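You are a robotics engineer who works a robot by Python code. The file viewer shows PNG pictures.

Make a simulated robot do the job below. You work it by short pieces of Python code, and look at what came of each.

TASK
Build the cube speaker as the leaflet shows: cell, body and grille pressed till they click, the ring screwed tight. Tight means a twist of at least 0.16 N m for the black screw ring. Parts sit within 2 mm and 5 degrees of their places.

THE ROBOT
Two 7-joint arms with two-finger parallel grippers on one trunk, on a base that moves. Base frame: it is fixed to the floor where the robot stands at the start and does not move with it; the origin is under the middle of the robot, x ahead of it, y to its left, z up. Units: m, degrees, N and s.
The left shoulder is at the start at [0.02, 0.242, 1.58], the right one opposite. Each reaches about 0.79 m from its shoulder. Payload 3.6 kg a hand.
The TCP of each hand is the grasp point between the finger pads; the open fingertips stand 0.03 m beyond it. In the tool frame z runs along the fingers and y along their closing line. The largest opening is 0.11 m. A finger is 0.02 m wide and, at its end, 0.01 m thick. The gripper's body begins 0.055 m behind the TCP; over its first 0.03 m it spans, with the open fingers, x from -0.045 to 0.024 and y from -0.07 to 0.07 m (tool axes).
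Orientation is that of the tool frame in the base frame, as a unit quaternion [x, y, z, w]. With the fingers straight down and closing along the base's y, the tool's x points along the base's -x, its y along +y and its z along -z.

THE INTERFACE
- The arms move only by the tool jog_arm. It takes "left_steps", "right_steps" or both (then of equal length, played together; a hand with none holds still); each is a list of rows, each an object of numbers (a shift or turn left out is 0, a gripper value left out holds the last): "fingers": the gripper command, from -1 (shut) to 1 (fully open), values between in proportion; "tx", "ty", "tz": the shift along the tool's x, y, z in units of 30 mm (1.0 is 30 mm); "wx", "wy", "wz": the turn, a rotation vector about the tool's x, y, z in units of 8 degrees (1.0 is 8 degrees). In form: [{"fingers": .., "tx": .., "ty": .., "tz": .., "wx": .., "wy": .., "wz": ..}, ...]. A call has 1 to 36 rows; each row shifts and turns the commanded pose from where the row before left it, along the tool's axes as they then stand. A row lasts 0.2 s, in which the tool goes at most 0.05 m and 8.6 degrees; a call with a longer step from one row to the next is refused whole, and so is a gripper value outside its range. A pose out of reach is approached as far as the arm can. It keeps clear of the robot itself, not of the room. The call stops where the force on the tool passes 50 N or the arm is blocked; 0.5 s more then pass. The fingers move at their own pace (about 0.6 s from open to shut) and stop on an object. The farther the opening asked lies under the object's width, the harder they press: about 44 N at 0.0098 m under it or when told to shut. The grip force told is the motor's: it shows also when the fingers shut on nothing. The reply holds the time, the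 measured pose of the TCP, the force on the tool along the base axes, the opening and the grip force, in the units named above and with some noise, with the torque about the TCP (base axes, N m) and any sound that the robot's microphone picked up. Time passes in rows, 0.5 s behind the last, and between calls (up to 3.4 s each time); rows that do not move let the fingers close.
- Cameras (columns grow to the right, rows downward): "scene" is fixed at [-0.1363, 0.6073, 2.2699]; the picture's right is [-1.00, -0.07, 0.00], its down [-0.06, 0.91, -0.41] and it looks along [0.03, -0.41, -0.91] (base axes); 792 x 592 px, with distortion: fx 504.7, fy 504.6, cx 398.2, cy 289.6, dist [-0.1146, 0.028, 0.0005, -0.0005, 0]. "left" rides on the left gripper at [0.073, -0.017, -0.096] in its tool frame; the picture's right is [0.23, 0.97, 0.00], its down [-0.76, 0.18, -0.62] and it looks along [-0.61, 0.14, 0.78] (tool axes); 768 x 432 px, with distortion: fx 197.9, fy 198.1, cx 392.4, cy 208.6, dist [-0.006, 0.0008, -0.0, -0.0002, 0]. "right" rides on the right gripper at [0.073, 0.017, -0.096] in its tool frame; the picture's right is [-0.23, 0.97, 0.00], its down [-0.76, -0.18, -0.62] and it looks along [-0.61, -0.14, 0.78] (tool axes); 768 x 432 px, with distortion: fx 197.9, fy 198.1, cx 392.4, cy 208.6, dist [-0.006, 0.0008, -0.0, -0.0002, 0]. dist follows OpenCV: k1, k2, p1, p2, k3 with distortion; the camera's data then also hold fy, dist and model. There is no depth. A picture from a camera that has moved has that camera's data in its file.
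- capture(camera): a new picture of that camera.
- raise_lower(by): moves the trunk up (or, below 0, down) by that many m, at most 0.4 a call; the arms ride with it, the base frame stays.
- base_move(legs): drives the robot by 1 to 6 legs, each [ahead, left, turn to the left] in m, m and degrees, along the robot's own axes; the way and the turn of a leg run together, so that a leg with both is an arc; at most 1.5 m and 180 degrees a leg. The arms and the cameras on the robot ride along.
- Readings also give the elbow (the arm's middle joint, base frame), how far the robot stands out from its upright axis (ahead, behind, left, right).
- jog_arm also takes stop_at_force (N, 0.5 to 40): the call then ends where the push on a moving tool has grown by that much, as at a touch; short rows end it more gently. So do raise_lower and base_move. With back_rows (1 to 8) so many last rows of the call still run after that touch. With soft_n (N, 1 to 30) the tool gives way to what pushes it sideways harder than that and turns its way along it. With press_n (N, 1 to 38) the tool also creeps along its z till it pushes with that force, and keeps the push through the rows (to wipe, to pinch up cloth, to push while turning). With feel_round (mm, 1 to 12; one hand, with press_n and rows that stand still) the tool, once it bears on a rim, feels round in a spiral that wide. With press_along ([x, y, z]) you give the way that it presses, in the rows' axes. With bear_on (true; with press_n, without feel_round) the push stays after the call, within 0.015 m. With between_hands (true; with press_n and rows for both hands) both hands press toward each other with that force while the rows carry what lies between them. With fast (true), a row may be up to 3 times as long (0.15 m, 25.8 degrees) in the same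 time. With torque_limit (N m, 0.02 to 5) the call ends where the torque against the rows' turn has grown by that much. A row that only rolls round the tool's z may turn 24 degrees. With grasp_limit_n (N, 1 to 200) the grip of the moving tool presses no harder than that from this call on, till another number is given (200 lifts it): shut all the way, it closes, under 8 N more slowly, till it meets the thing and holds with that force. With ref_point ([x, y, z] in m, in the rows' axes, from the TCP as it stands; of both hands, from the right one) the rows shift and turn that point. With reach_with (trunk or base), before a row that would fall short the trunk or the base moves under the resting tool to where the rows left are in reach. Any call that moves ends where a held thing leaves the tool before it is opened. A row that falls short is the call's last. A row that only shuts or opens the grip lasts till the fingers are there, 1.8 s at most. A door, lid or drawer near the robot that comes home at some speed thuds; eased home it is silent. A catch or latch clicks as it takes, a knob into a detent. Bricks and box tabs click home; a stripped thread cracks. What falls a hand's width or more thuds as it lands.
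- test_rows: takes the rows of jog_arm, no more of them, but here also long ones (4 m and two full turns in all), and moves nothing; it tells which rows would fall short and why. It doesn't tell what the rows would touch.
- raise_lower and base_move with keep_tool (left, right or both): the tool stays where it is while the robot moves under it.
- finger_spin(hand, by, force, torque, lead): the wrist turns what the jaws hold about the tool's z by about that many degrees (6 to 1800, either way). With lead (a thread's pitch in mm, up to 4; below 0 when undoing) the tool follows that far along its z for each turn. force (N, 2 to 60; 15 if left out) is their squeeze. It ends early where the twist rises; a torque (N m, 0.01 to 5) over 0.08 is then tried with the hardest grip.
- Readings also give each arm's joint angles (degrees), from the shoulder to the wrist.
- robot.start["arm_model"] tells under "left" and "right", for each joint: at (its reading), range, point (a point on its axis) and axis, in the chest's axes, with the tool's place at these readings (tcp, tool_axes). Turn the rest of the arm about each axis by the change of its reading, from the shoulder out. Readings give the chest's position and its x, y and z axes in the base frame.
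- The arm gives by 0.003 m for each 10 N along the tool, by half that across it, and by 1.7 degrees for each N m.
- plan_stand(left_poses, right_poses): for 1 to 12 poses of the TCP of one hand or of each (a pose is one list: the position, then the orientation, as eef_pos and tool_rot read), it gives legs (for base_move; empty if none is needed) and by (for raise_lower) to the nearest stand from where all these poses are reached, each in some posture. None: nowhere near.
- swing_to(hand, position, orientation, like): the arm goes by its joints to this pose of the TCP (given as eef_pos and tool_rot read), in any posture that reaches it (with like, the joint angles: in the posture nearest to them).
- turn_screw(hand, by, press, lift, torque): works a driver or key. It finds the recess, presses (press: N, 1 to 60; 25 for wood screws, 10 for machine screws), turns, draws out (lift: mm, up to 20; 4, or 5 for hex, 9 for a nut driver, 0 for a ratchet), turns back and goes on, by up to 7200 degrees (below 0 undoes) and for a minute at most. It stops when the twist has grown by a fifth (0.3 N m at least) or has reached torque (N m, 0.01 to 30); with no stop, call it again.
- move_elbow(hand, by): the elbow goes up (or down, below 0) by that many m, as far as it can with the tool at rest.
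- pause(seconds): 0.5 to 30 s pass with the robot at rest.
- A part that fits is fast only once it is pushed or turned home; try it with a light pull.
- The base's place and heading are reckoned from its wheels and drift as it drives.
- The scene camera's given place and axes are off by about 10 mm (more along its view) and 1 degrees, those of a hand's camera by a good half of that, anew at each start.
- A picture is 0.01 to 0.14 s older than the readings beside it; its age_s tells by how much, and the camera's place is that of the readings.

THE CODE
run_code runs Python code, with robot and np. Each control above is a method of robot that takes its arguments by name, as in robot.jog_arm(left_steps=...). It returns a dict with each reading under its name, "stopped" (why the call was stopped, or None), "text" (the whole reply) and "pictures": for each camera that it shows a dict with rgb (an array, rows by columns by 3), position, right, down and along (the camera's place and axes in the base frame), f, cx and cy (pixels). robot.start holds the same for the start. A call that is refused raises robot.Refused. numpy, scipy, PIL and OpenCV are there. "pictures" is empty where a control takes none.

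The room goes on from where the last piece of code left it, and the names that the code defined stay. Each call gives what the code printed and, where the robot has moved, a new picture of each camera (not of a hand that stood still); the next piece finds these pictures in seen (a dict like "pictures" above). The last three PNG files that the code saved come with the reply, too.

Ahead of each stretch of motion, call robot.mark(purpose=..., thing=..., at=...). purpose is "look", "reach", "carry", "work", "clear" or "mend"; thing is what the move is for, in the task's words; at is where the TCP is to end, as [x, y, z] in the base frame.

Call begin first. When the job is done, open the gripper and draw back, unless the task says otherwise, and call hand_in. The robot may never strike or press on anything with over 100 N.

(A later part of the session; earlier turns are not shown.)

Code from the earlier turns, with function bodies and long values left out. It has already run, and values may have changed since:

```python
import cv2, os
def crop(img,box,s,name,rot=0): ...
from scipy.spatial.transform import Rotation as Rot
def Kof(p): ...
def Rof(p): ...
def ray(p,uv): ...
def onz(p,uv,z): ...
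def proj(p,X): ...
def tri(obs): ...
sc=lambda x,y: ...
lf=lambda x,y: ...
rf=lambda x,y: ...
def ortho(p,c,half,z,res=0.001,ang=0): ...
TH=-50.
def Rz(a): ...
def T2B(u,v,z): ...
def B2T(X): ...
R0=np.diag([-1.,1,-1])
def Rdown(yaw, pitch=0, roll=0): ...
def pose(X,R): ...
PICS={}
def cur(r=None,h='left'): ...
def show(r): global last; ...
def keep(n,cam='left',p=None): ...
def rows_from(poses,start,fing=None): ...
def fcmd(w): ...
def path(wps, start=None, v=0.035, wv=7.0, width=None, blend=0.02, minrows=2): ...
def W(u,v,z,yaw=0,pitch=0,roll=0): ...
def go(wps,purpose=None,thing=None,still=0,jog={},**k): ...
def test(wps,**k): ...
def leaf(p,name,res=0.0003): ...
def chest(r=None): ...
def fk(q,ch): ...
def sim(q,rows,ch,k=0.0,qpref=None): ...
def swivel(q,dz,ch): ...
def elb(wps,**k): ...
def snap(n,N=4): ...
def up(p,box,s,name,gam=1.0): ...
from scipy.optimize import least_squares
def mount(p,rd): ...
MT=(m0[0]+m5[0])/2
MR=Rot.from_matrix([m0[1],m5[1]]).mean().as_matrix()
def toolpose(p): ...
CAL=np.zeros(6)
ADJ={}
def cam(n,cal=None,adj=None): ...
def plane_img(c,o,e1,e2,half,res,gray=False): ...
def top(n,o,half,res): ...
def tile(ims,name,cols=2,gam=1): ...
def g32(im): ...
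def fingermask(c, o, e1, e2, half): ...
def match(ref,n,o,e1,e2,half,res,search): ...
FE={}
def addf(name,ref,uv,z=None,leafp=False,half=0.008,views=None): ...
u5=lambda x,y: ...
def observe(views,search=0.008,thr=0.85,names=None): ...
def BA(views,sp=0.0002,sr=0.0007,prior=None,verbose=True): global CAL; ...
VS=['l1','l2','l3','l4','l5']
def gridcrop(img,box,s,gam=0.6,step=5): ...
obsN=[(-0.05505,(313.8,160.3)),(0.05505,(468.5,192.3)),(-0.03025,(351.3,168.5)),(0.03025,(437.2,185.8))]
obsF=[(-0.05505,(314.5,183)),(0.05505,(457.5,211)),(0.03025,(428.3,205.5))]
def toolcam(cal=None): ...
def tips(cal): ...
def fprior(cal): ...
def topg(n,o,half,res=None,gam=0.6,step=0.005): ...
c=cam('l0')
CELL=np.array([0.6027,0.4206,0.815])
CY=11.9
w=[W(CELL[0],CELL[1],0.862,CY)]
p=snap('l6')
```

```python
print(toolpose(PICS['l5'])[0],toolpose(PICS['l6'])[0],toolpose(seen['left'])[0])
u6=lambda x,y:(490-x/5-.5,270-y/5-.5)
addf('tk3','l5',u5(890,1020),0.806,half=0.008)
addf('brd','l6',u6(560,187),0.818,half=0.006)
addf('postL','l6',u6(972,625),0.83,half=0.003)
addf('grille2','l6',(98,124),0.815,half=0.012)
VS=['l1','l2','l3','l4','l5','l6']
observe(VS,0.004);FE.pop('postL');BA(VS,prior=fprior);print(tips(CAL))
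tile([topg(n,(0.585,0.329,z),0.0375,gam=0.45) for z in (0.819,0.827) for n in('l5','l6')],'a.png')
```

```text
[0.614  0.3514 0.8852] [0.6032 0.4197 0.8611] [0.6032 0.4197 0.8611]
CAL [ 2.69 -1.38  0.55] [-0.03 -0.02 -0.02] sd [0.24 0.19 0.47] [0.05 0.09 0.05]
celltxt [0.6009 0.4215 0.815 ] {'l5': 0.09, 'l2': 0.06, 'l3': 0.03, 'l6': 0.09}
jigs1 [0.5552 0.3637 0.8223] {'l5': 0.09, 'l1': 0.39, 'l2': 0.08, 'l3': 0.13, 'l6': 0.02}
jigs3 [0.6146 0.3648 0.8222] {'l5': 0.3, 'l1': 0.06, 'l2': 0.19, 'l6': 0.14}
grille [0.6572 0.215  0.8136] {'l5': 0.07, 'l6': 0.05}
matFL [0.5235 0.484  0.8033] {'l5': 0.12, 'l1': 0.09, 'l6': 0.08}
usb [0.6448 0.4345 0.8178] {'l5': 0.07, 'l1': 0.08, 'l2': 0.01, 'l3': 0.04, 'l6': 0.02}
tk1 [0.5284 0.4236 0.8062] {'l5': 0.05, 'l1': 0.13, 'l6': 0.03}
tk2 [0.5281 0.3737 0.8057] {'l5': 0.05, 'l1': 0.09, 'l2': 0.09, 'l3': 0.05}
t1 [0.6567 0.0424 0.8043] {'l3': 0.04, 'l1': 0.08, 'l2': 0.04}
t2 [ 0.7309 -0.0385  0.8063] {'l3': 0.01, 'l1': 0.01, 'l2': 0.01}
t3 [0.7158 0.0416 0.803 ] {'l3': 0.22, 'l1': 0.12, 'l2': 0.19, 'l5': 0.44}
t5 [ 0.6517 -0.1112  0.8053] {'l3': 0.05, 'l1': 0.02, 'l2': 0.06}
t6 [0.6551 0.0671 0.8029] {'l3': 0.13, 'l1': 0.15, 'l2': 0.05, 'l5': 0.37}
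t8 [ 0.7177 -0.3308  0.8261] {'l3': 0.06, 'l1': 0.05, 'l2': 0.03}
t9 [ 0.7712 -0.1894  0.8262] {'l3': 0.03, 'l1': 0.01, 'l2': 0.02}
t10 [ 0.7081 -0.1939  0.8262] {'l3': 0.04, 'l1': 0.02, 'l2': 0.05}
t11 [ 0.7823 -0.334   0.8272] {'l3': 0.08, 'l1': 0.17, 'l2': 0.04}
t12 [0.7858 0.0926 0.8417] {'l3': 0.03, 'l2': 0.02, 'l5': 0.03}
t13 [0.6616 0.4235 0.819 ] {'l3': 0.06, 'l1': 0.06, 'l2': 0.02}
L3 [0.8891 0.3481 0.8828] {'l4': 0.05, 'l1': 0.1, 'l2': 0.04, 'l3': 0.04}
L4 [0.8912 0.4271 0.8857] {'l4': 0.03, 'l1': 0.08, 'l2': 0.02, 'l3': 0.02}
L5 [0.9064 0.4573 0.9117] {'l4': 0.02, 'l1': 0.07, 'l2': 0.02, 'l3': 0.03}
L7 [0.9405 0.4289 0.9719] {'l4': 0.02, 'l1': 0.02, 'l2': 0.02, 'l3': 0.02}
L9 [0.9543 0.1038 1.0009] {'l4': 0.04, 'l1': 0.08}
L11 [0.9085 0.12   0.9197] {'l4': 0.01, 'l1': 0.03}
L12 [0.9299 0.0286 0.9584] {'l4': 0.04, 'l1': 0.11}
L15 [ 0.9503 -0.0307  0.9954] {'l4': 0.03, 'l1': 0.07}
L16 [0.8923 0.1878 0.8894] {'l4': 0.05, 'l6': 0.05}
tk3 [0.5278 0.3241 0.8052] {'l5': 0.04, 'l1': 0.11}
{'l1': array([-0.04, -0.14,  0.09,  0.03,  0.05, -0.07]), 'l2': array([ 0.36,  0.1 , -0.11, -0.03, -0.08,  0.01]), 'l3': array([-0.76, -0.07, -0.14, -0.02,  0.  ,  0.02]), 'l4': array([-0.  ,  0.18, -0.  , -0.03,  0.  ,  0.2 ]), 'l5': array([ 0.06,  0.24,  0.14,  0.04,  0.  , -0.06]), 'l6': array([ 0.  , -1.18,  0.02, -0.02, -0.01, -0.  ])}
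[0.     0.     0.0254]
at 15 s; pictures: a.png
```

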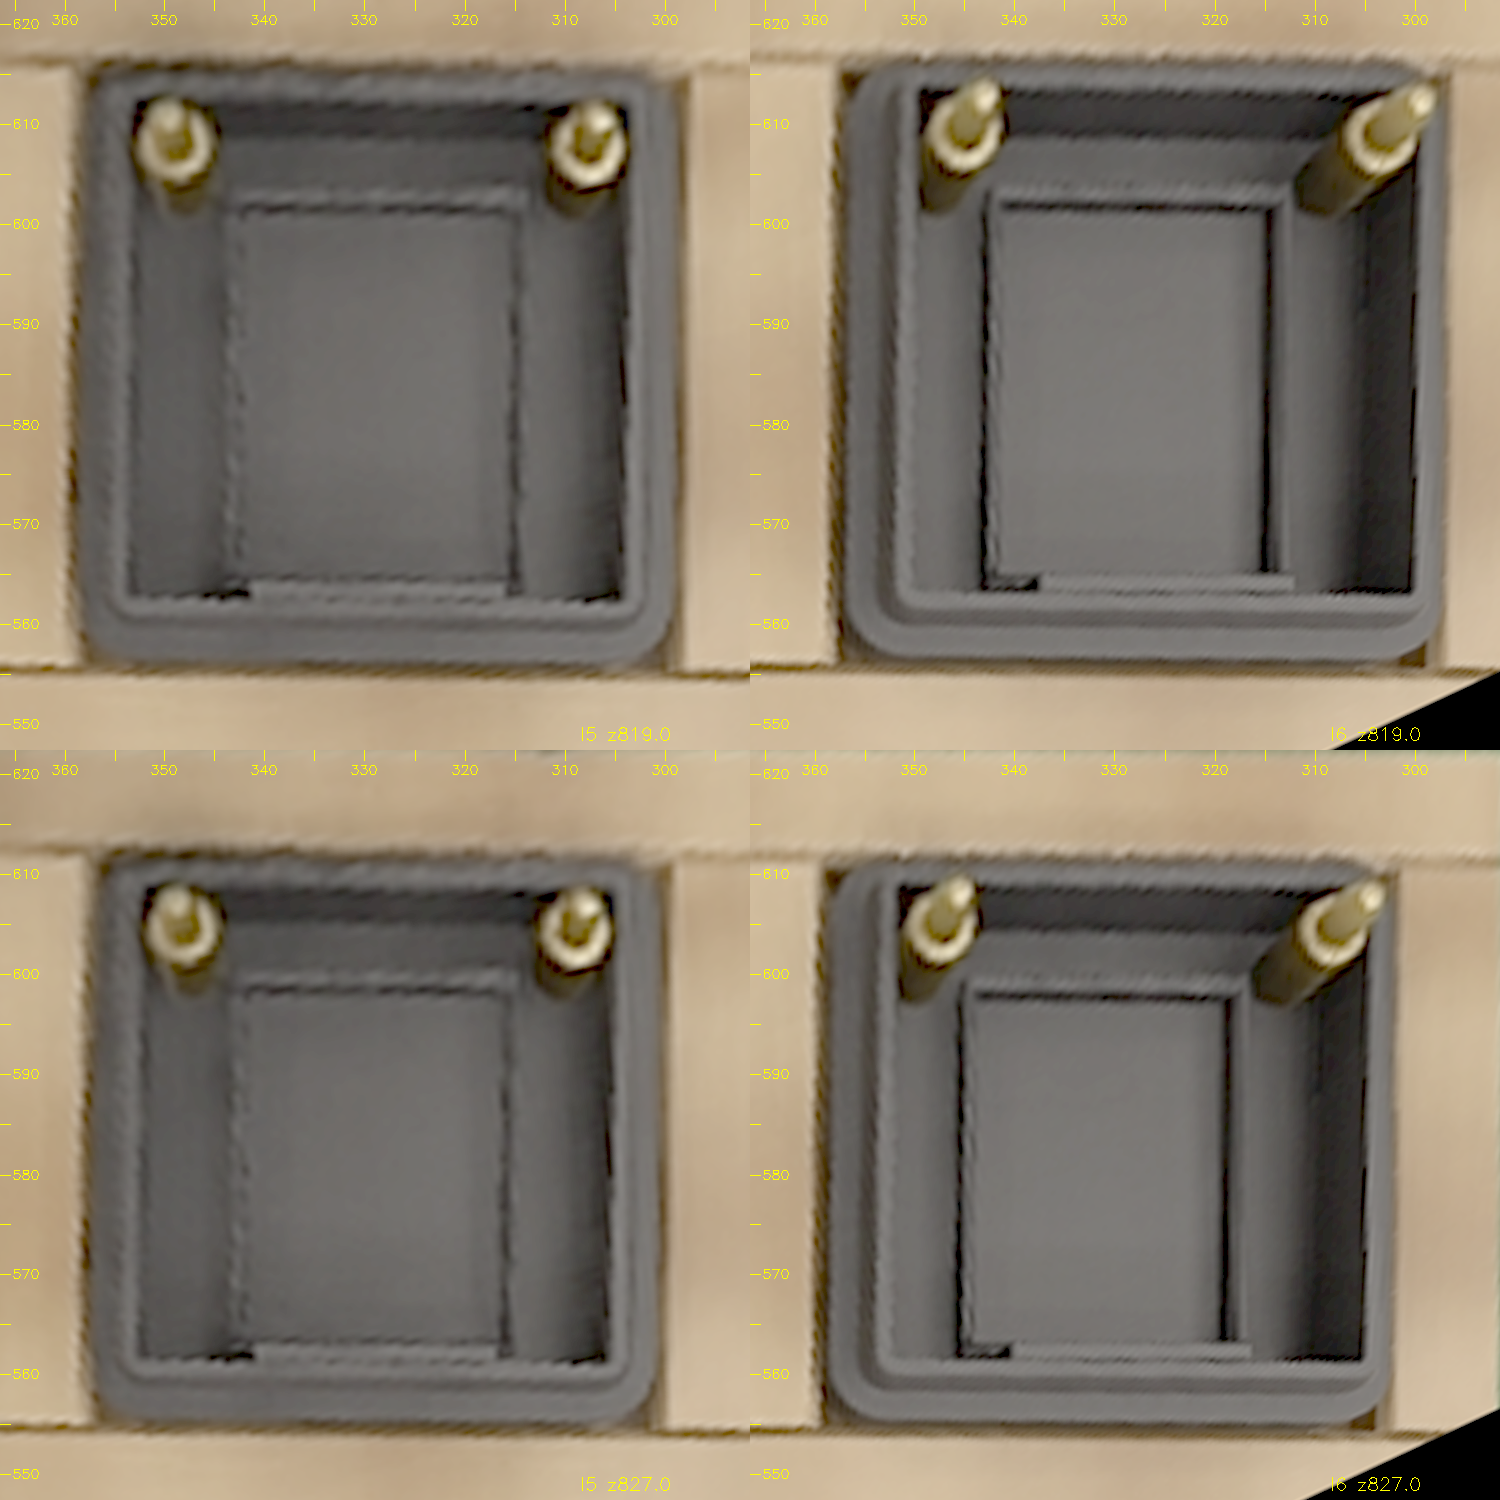

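```python
addf('jigc1','l6',u6(835,460),0.8223,half=0.004)
addf('jigs1b','l6',u6(775,985),0.8223,half=0.004)
addf('jigs2','l5',u5(1165,828),0.8223,half=0.006)
addf('jigs4','l5',u5(1180,401),0.8223,half=0.005)
addf('jigc4','l5',u5(1213,347),0.8223,half=0.004)
addf('tk4','l6',(461,77),0.806,half=0.008)
addf('tk5','l6',(510,114),0.806,half=0.008)
addf('pL','l6',u6(972,625),0.8262,half=0.004)
addf('pR','l6',u6(1305,763),0.8262,half=0.004)
addf('stand','l6',u6(1105,405),0.814,half=0.008)
addf('brd2','l6',u6(520,150),0.816,half=0.006)
observe(VS,0.003,0.8)
BA(VS,sp=0.0005,sr=0.001,prior=fprior);print(tips(CAL))
def tp(n):
    X,R=toolpose(PICS[n]);a=ADJ.get(n,np.zeros(6));return X+a[:3],Rot.from_rotvec(a[3:]).as_matrix()@R
def ypr(R): return Rot.from_matrix(R@R0.T).as_euler('ZYX',degrees=True).round(2)
print(tp('l6')[0],ypr(tp('l6')[1]))
tile([topg('l5',(0.6025,0.421,0.815),0.025),topg('l6',(0.6025,0.421,0.815),0.025)],'a.png')
```

```text
CAL [ 2.73 -1.5   0.73] [-0.08 -0.07 -0.02] sd [0.3  0.26 0.89] [0.09 0.13 0.09]
celltxt [0.6011 0.4219 0.8148] {'l5': 0.09, 'l2': 0.1, 'l3': 0.1, 'l6': 0.09, 'l1': 0.0}
jigs1 [0.5554 0.364  0.822 ] {'l5': 0.1, 'l1': 0.35, 'l2': 0.08, 'l3': 0.1, 'l6': 0.04}
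jigs3 [0.6148 0.3652 0.822 ] {'l5': 0.34, 'l1': 0.07, 'l2': 0.15, 'l6': 0.18, 'l3': 0.12}
grille [0.6576 0.215  0.8132] {'l5': 0.1, 'l6': 0.08, 'l1': 0.1}
matFL [0.5237 0.4845 0.8032] {'l5': 0.15, 'l1': 0.09, 'l6': 0.08}
usb [0.6451 0.435  0.8177] {'l5': 0.05, 'l1': 0.1, 'l2': 0.06, 'l3': 0.05, 'l6': 0.04}
tk1 [0.5286 0.424  0.806 ] {'l5': 0.04, 'l1': 0.13, 'l6': 0.03}
tk2 [0.5282 0.3741 0.8053] {'l5': 0.04, 'l1': 0.08, 'l2': 0.07, 'l3': 0.06}
t1 [0.6569 0.0423 0.8057] {'l3': 0.02, 'l1': 0.02, 'l2': 0.02}
t2 [ 0.7315 -0.0385  0.8047] {'l3': 0.01, 'l1': 0.06, 'l2': 0.04}
t3 [0.7161 0.0417 0.803 ] {'l3': 0.18, 'l1': 0.06, 'l2': 0.17, 'l5': 0.58}
t5 [ 0.6521 -0.1117  0.8027] {'l3': 0.04, 'l1': 0.06, 'l2': 0.04}
t6 [0.6554 0.0672 0.8028] {'l3': 0.12, 'l1': 0.12, 'l2': 0.04, 'l5': 0.24}
t8 [ 0.7183 -0.3315  0.8248] {'l3': 0.03, 'l1': 0.01, 'l2': 0.02}
t9 [ 0.7719 -0.1898  0.8249] {'l3': 0.02, 'l1': 0.03, 'l2': 0.02}
t10 [ 0.7087 -0.1944  0.8247] {'l3': 0.01, 'l1': 0.01, 'l2': 0.02}
t11 [ 0.783  -0.3347  0.8259] {'l3': 0.05, 'l1': 0.16, 'l2': 0.04}
t12 [0.7859 0.0927 0.8417] {'l3': 0.05, 'l2': 0.04, 'l5': 0.06, 'l1': 0.06}
t13 [0.6618 0.4241 0.8186] {'l3': 0.04, 'l1': 0.02, 'l2': 0.03}
L3 [0.8896 0.3487 0.8826] {'l4': 0.04, 'l1': 0.03, 'l2': 0.04, 'l3': 0.04}
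L4 [0.8917 0.4278 0.8855] {'l4': 0.02, 'l1': 0.02, 'l2': 0.03, 'l3': 0.02}
L5 [0.9069 0.4579 0.9117] {'l4': 0.01, 'l1': 0.03, 'l2': 0.02, 'l3': 0.01}
L7 [0.9412 0.4297 0.9718] {'l4': 0.02, 'l1': 0.06, 'l2': 0.02, 'l3': 0.02}
L9 [0.9548 0.1038 1.0009] {'l4': 0.02, 'l1': 0.05}
L11 [0.909  0.12   0.9195] {'l4': 0.0, 'l1': 0.01}
L12 [0.9302 0.0285 0.9583] {'l4': 0.04, 'l1': 0.13}
L15 [ 0.9506 -0.0309  0.9954] {'l4': 0.02, 'l1': 0.04}
L16 [0.8925 0.188  0.8893] {'l4': 0.02, 'l6': 0.01, 'l1': 0.04}
tk3 [0.5279 0.3244 0.8048] {'l5': 0.04, 'l1': 0.16}
grille2 [0.6561 0.2171 0.8132] {'l6': 0.02, 'l5': 0.02}
jigc1 [0.6255 0.3695 0.8221] {'l6': 0.04, 'l1': 0.15, 'l2': 0.2, 'l3': 0.22, 'l5': 0.15}
jigs1b [0.5557 0.3602 0.8221] {'l6': 0.19, 'l1': 0.56, 'l2': 0.05, 'l3': 0.13, 'l5': 0.44}
jigs2 [0.5551 0.294  0.8212] {'l5': 0.09, 'l1': 0.17, 'l2': 0.04, 'l3': 0.08}
jigs4 [0.6144 0.293  0.8214] {'l5': 0.32, 'l1': 0.17, 'l2': 0.09, 'l3': 0.12, 'l6': 0.09}
jigc4 [0.6257 0.2877 0.8212] {'l5': 0.14, 'l1': 0.15, 'l2': 0.06, 'l3': 0.04, 'l6': 0.07}
tk4 [0.5263 0.4308 0.8059] {'l6': 0.04, 'l1': 0.16, 'l5': 0.06}
tk5 [0.5292 0.4758 0.8056] {'l6': 0.07, 'l1': 0.08, 'l5': 0.08}
stand [0.6623 0.3288 0.8131] {'l6': 0.04, 'l5': 0.04}
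{'l1': array([ 0.06, -0.57,  0.09,  0.06,  0.06, -0.07]), 'l2': array([ 0.46,  0.12, -0.34, -0.03, -0.07,  0.01]), 'l3': array([-0.7 , -0.08, -0.39, -0.02,  0.01,  0.02]), 'l4': array([-0.11,  0.63,  0.14, -0.05,  0.01,  0.13]), 'l5': array([ 0.08,  0.53,  0.31,  0.02,  0.  , -0.08]), 'l6': array([ 0.04, -0.81,  0.11, -0.02, -0.02, -0.01])}
[-0.      0.      0.0255]
[0.6033 0.4189 0.8612] [12.06  0.12 -0.1 ]
at 15 s; pictures: a.png
```

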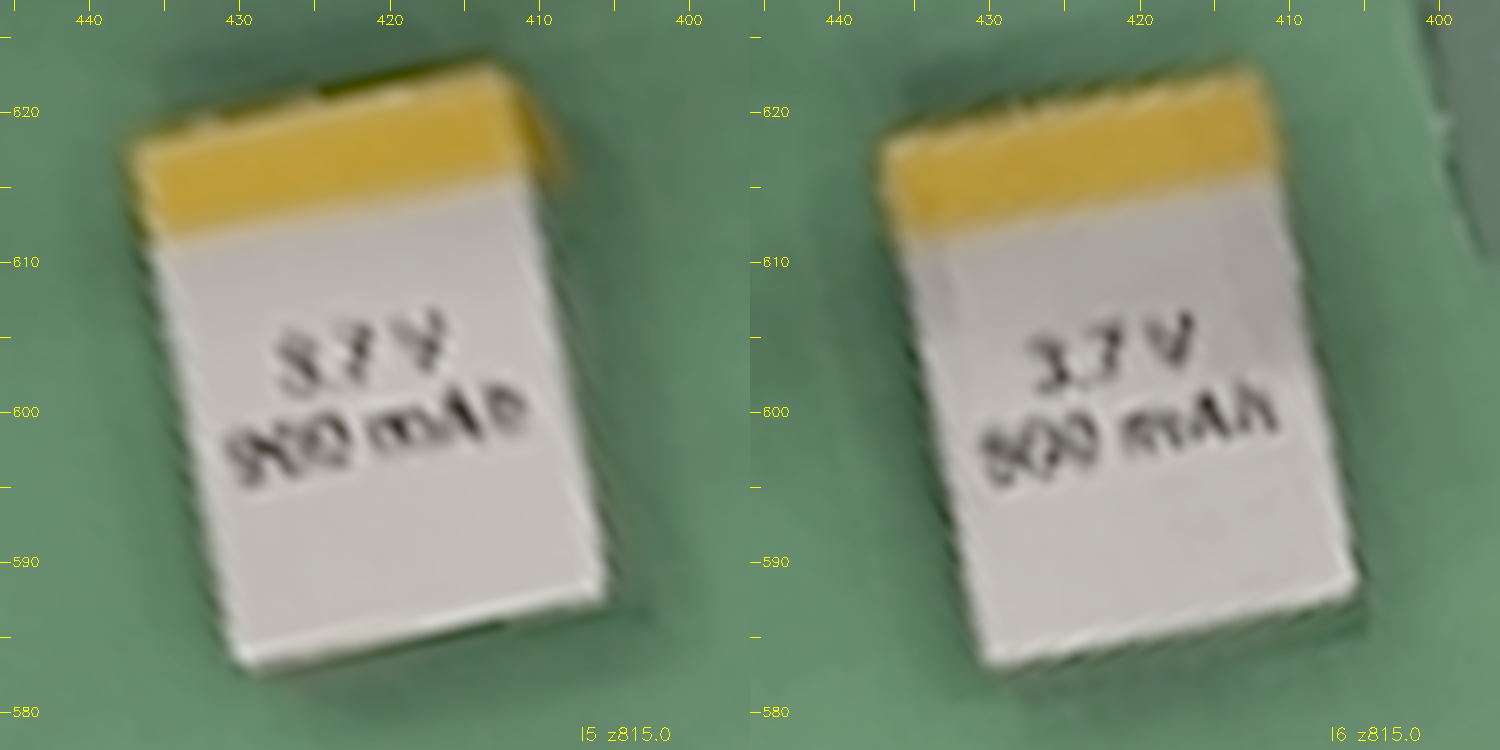

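```python
GROUPS=[['jigs1','jigs3','jigc1','jigs1b','jigs2','jigs4','jigc4'],['tk1','tk2','tk3','tk4','tk5']]
def BA(views,sp=0.0005,sr=0.001,prior=fprior,verbose=False):
    global CAL
    ks=[k for k,f in FE.items() if sum(n in views for n in f['obs'])>=2]
    def unpack(x): return x[:6],x[6:6+6*len(views)].reshape(-1,6),x[6+6*len(views):].reshape(-1,3)
    idx={n:[i for i,k in enumerate(ks) if n in FE[k]['obs']] for n in views}
    ob={n:np.array([FE[ks[i]]['obs'][n] for i in idx[n]]) for n in views}
    gi=[[ks.index(k) for k in g if k in ks] for g in GROUPS]
    def res(x):
        cal,adj,Xs=unpack(x);o=[]
        for j,n in enumerate(views):
            if idx[n]: o.append(((proj(cam(n,cal,adj[j]),Xs[idx[n]])-ob[n])/0.15).ravel())
        o+=[(adj[:,:3]/sp).ravel(),(adj[:,3:]/sr).ravel(),cal[:3]/0.006,cal[3:]/0.012,prior(cal)]
        for g in gi: o.append((Xs[g,2]-Xs[g,2].mean())/0.0001)
        return np.concatenate(o)
    x0=np.r_[CAL,np.concatenate([ADJ.get(n,np.zeros(6)) for n in views]),np.concatenate([FE[k]['X'] for k in ks])]
    s=least_squares(res,x0,loss='soft_l1',f_scale=2,x_scale=0.001,max_nfev=15)
    CAL,adj,Xs=unpack(s.x)
    for j,n in enumerate(views): ADJ[n]=adj[j]
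    print('CAL',(CAL[:3]*1000).round(2),np.degrees(CAL[3:]).round(2),'tips',tips(CAL))
    for i,k in enumerate(ks):
        FE[k]['X']=Xs[i];FE[k]['ok']=True
        if verbose: print(k,Xs[i],{n:round(float(np.linalg.norm(proj(cam(n),Xs[i])[0]-uv)),2) for n,uv in FE[k]['obs'].items() if n in views})
    print({n:(np.r_[ADJ[n][:3]*1000,np.degrees(ADJ[n][3:])]).round(2).tolist() for n in views})
BA(VS);print({k:FE[k]['X'] for k in['celltxt','jigs1','jigs2','tk1','usb','grille','stand']})
GONE=set()
def locate(n,thr=0.85):
    ks=[k for k,f in FE.items() if f.get('ok') and k not in GONE and np.linalg.norm(f['X']-cam(n)['position'])<0.3]
    ADJ[n]=np.zeros(6)
    for srch in (0.004,0.002):
        observe([n],srch,thr,names=ks)
        kk=[k for k in ks if n in FE[k]['obs']]
        if not kk: print('no landmarks');return tp(n)
        Xs=np.array([FE[k]['X'] for k in kk]);ob=np.array([FE[k]['obs'][n] for k in kk])
        s=least_squares(lambda a:np.r_[((proj(cam(n,None,a),Xs)-ob)/0.2).ravel(),a[:3]/0.0006,a[3:]/0.001],ADJ[n],loss='soft_l1',x_scale=0.001)
        ADJ[n]=s.x
    e=np.linalg.norm(proj(cam(n),Xs)-ob,axis=1)
    X,R=tp(n);print(n,'at',X,ypr(R),'adj',(s.x[:3]*1000).round(2),np.degrees(s.x[3:]).round(2),'n',len(kk),'med err',np.median(e).round(2))
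    return X,R
def st(n):
    X,R=tp(n);return Rz(TH)@X,Rz(TH)@R
def look(n):
    snap(n);return locate(n)
CELL=np.array([0.603,0.4212,0.815])+(FE['celltxt']['X']-np.array([0.6011,0.4219,0.8148]));print(CELL)
r=go([W(CELL[0],CELL[1],CELL[2]+0.0255-0.0038,11.3)],'reach','cell',start=st('l6'),v=0.012)
look('l7')
up(PICS['l7'],(300,100,490,240),7,'a.png',0.7)
```

```text
CAL [ 2.7  -1.11  0.49] [ 0.08 -0.03 -0.01] tips [0.     0.     0.0254]
{'l1': [0.11, -0.19, 0.36, 0.07, 0.05, -0.07], 'l2': [0.43, 0.21, 0.02, -0.04, -0.09, 0.0], 'l3': [-0.72, 0.0, -0.02, -0.02, -0.01, 0.01], 'l4': [-0.02, 0.72, -0.12, -0.11, 0.01, 0.2], 'l5': [0.09, 0.14, 0.07, 0.01, 0.01, -0.07], 'l6': [0.0, -1.1, -0.31, -0.04, 0.01, -0.02]}
{'celltxt': array([0.6011, 0.4216, 0.8142]), 'jigs1': array([0.5553, 0.3637, 0.8215]), 'jigs2': array([0.5551, 0.2935, 0.8213]), 'tk1': array([0.5284, 0.4239, 0.8049]), 'usb': array([0.6451, 0.4346, 0.817 ]), 'grille': array([0.6575, 0.2145, 0.8134]), 'stand': array([0.6623, 0.3283, 0.8128])}
[0.603  0.4209 0.8144]
time: 16.0 | left_wrist_force: [0.2, -0.2, 0.2] | left_wrist_torque: [-0.02, -0.01, -0.01] | left_gripper_width: 0.0423 | left_finger_force: 0.1 | left_joint angles: [-6.6, 30.1, -0.7, 82.7, 57.5, -89.9, 35.9] | left joints allow a turn about the tool's z of: [220.0, -170.0]
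  TCP(uvz) [0.6032 0.4223 0.8379] ypr [11.46  0.22 -0.08] elbow [0.331 0.396 1.124] chest [0.313 0.    1.397] base [0.1958, -0.2356, -50.9]
l7 pos sd [0. 0. 0.] ['stopped', 'text', 'taken', 'pictures']
l7 at [0.6028 0.4212 0.8374] [11.51  0.15 -0.05] adj [ 1.07 -1.04 -0.1 ] [ 0.18  0.04 -0.02] n 13 med err 0.16
at 16 s; pictures: scene, left, a.png
```

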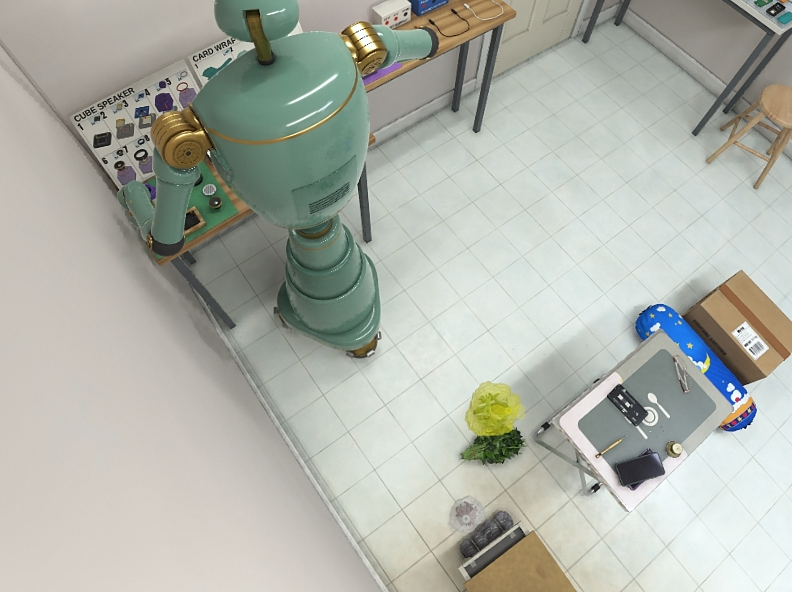

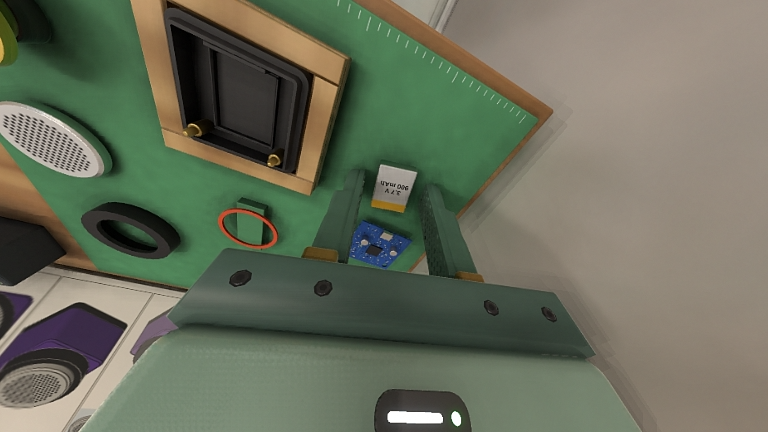

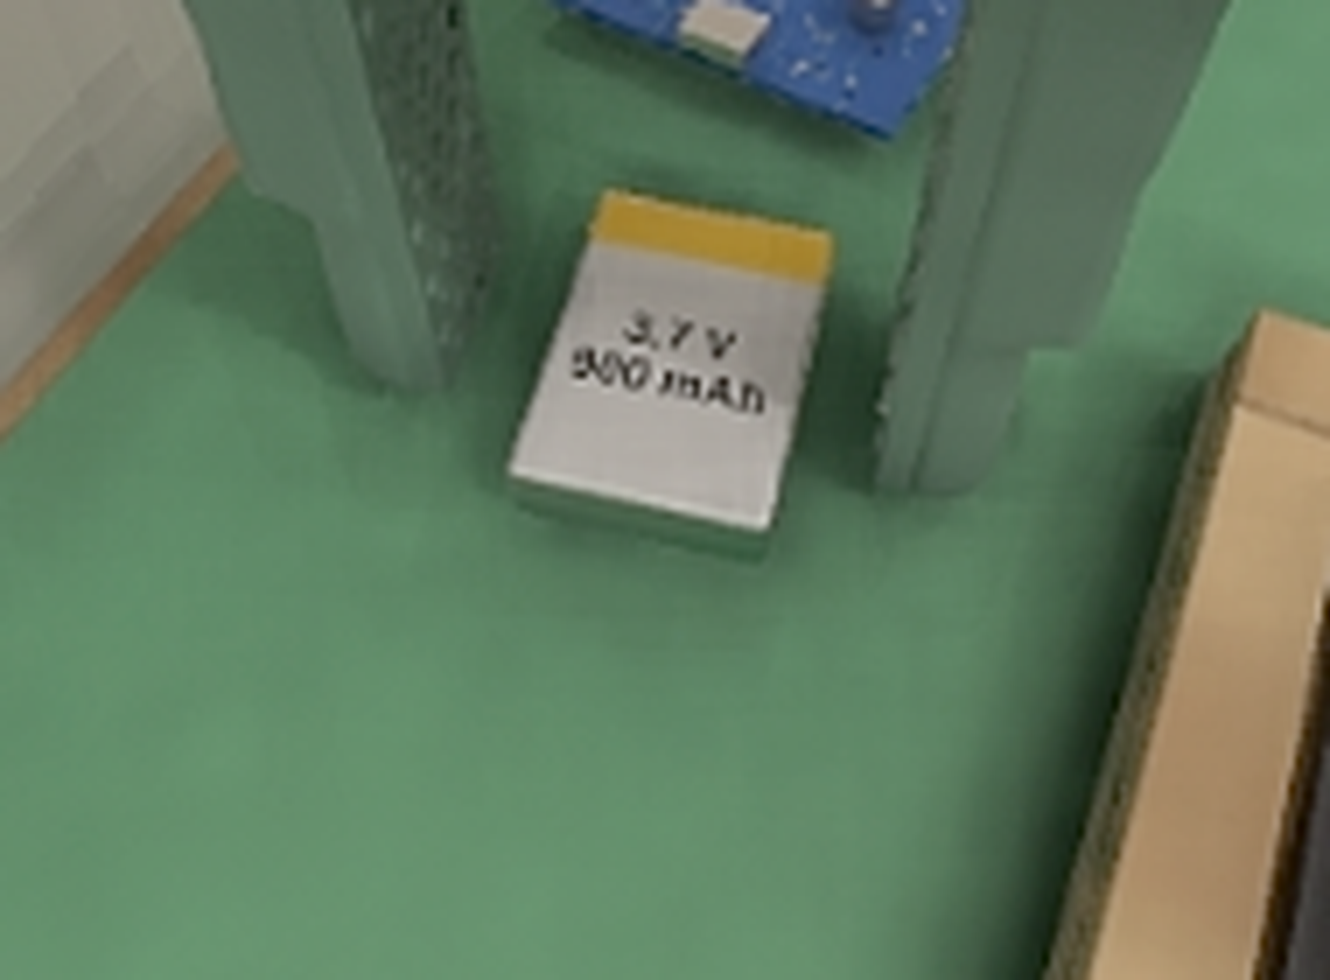

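```python
VS.append('l7');observe(['l7'],0.002,0.85);BA(VS);print({k:FE[k]['X'] for k in['celltxt','jigs1','jigs2','tk1','usb','grille','stand']});print(tp('l7')[0])
u7=lambda x,y:(490-x/7-.5,240-y/7-.5)
c=cam('l7');zc=FE['celltxt']['X'][2]
cs=[onz(c,u7(*a),zc) for a in[(508,475),(768,531),(835,233),(607,188)]];print(cs,np.mean(cs,0))
for z in (0.808,0.807,0.806,0.805): print(z,onz(c,u7(766,560),z),onz(c,u7(516,503),z))
tile([topg(n,(0.585,0.329,z),0.0375,gam=0.45) for z in (0.8195,0.8255) for n in('l5','l7')],'a.png')
```

```text
CAL [ 2.63 -1.23  0.52] [ 0.04  0.01 -0.02] tips [ 0.0001 -0.      0.0255]
{'l1': [0.12, -0.24, 0.47, 0.05, 0.04, -0.06], 'l2': [0.39, 0.19, -0.05, -0.05, -0.1, 0.01], 'l3': [-0.77, -0.01, -0.1, -0.03, -0.02, 0.02], 'l4': [0.01, 0.92, -0.16, -0.1, 0.01, 0.2], 'l5': [-0.18, 0.47, 0.17, -0.01, 0.01, -0.06], 'l6': [-0.32, -0.64, -0.24, -0.1, 0.0, -0.02], 'l7': [0.75, -0.6, -0.06, 0.11, 0.06, -0.03]}
{'celltxt': array([0.6008, 0.4221, 0.8141]), 'jigs1': array([0.555 , 0.3641, 0.8214]), 'jigs2': array([0.5548, 0.2937, 0.8212]), 'tk1': array([0.528 , 0.4243, 0.8048]), 'usb': array([0.6449, 0.4351, 0.817 ]), 'grille': array([0.6573, 0.2147, 0.8133]), 'stand': array([0.6623, 0.3286, 0.8123])}
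[0.6025 0.4216 0.8375]
[array([0.5826, 0.4304, 0.8141]), array([0.5877, 0.4056, 0.8141]), array([0.6231, 0.4124, 0.8141]), array([0.6183, 0.4377, 0.8141])] [0.6029 0.4215 0.8141]
0.808 [0.5876 0.4055 0.808 ] [0.5828 0.4302 0.808 ]
0.807 [0.5881 0.4056 0.807 ] [0.5832 0.4306 0.807 ]
0.806 [0.5885 0.4057 0.806 ] [0.5836 0.4309 0.806 ]
0.805 [0.5889 0.4058 0.805 ] [0.584  0.4312 0.805 ]
at 16 s; pictures: a.png
```

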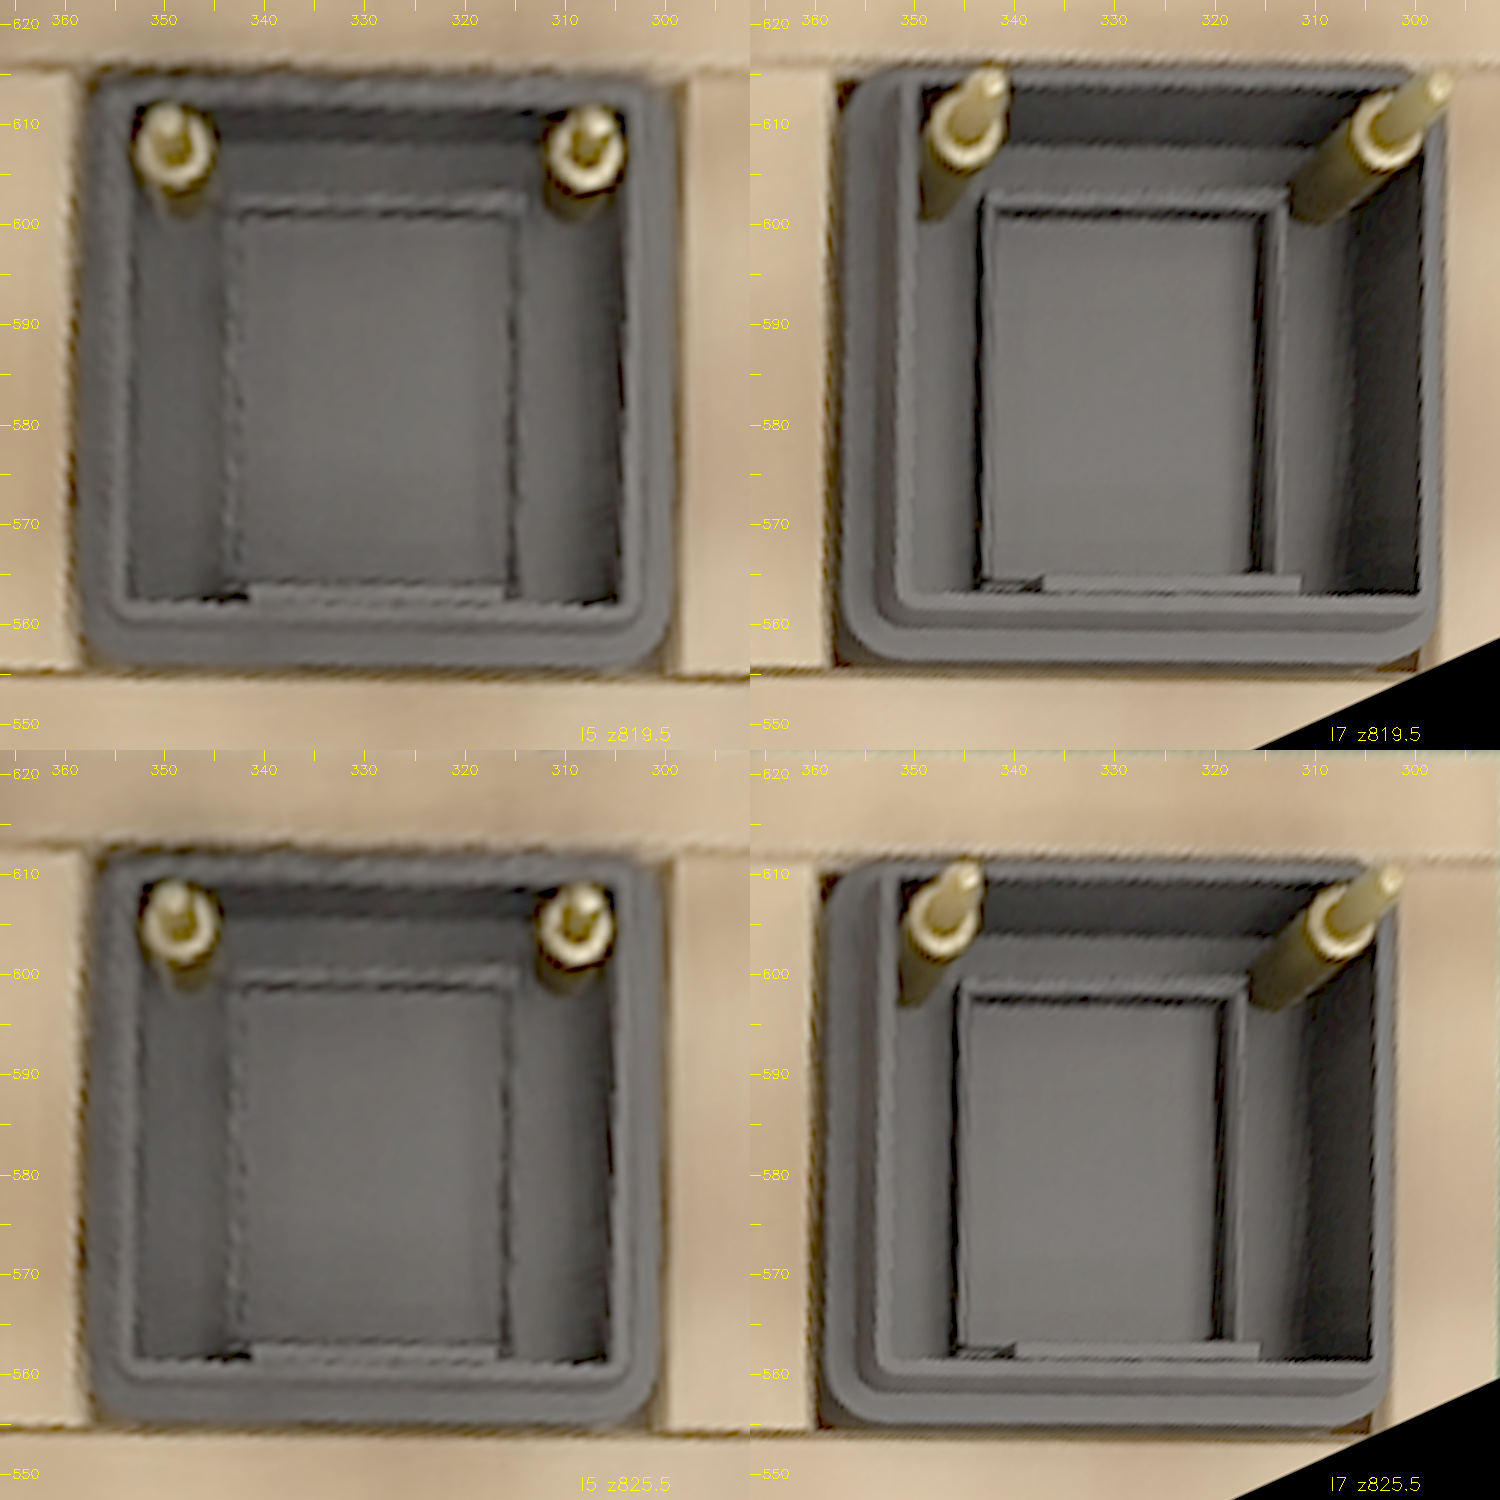

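```python
def Z(dz): return {'tz':float(dz/0.03)}
robot.mark(purpose='reach',thing='cell',at=list(map(float,T2B(0.6028,0.4215,0.8355))))
r=robot.jog_arm(left_steps=[Z(0.002),{'fingers':-1.0}],grasp_limit_n=25);show(r)
look('l8')
up(PICS['l8'],(300,100,490,240),7,'a.png',0.7)
```

```text
time: 17.4 | left_wrist_force: [0.3, 0.1, 1.3] | left_wrist_torque: [0.01, 0.0, -0.01] | left_gripper_width: 0.0251 | left_finger_force: 21.6 | left_joint angles: [-6.7, 30.1, -0.9, 82.6, 56.9, -89.2, 35.4] | left joints allow a turn about the tool's z of: [220.0, -170.0]
  TCP(uvz) [0.6028 0.4225 0.8355] ypr [11.21 -0.25 -0.03] elbow [0.332 0.397 1.123] chest [ 0.313 -0.     1.397] base [0.1958, -0.2356, -50.9]
l8 pos sd [0. 0. 0.] ['stopped', 'text', 'taken', 'pictures']
l8 at [0.6024 0.4216 0.8356] [11.12 -0.11  0.03] adj [-0.51  0.01 -0.17] [-0.03 -0.03  0.04] n 16 med err 0.08
at 17 s; pictures: scene, left, a.png
```

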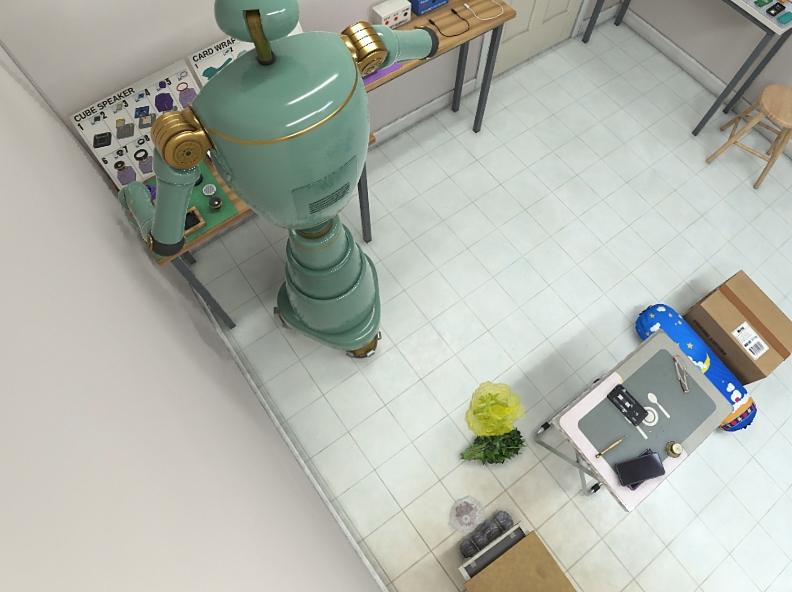

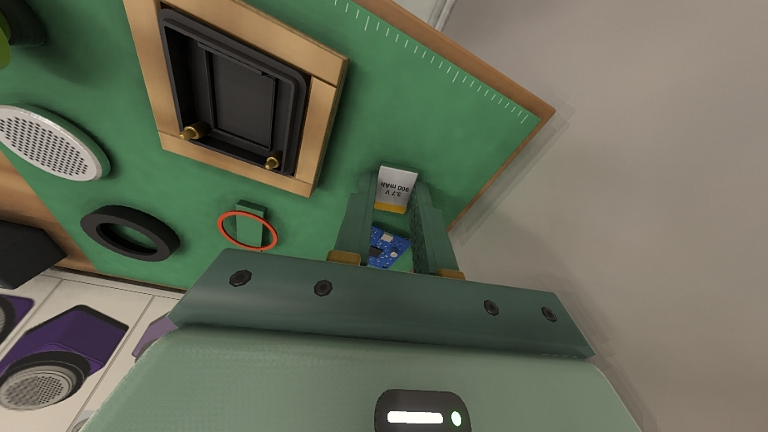

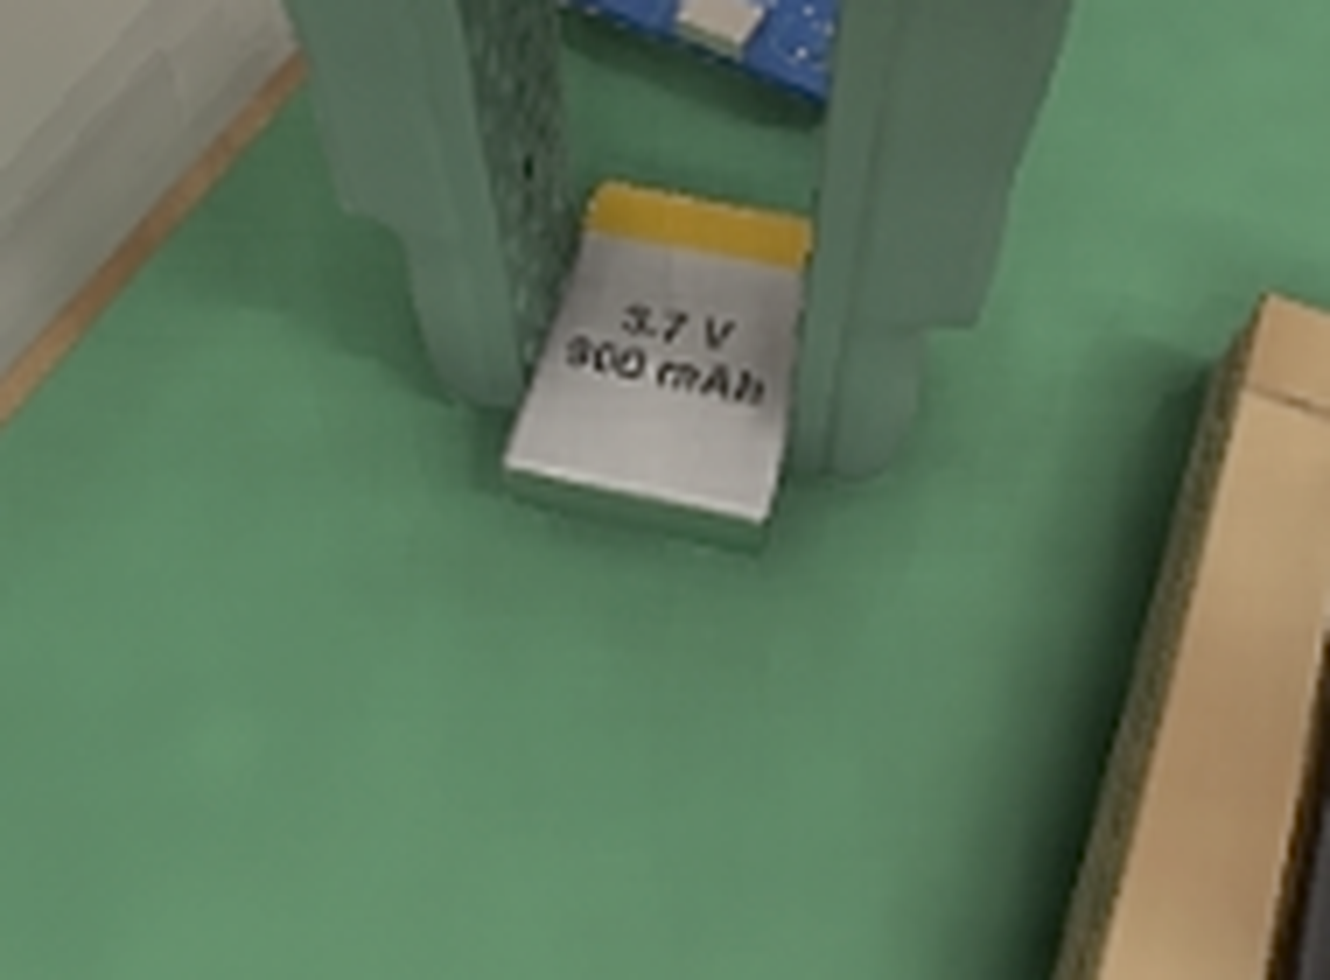

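```python
GONE|={'celltxt'}
r=go([W(0.6024,0.4216,0.876,11.1),W(0.5819,0.329,0.876,-0.7),W(0.5819,0.329,0.861,-0.7)],'carry','cell',start=st('l8'),v=0.025,blend=0.012)
look('l9')
up(PICS['l9'],(300,90,490,230),7,'a.png',0.6)
def toolview(n,z,half=0.0375,gam=0.6):
    c=toolcam();c['rgb']=PICS[n]['rgb']
    return (255*(plane_img(c,(0,0,z),(0,-1,0),(1,0,0),half,half/375)/255.)**gam).astype(np.uint8)
X,R=tp('l9')
tile([toolview('l8',0.0215),toolview('l9',0.0215),topg('l9',(0.585,0.329,X[2]-0.0215),0.0375),topg('l9',(0.585,0.329,0.8213),0.0375,gam=0.45)],'b.png')
```

```text
time: 19.4 | left_wrist_force: [0.8, -0.3, -0.3] | left_wrist_torque: [0.01, -0.04, 0.01] | left_gripper_width: 0.0251 | left_finger_force: 21.7 | left_joint angles: [-11.6, 26.4, -7.7, 99.4, 54.1, -98.9, 41.8] | left joints allow a turn about the tool's z of: [240.0, -110.0]
  TCP(uvz) [0.5822 0.3289 0.8597] ypr [-0.67  0.1  -0.05] elbow [0.308 0.38  1.116] chest [0.313 0.    1.397] base [0.1958, -0.2356, -50.9]
l9 pos sd [0. 0. 0.] ['stopped', 'text', 'taken', 'pictures']
l9 at [0.5819 0.3287 0.8599] [-0.81  0.21 -0.13] adj [-0.2   0.29 -0.22] [0.04 0.04 0.  ] n 13 med err 0.24
at 19 s; pictures: scene, left, a.png, b.png
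```

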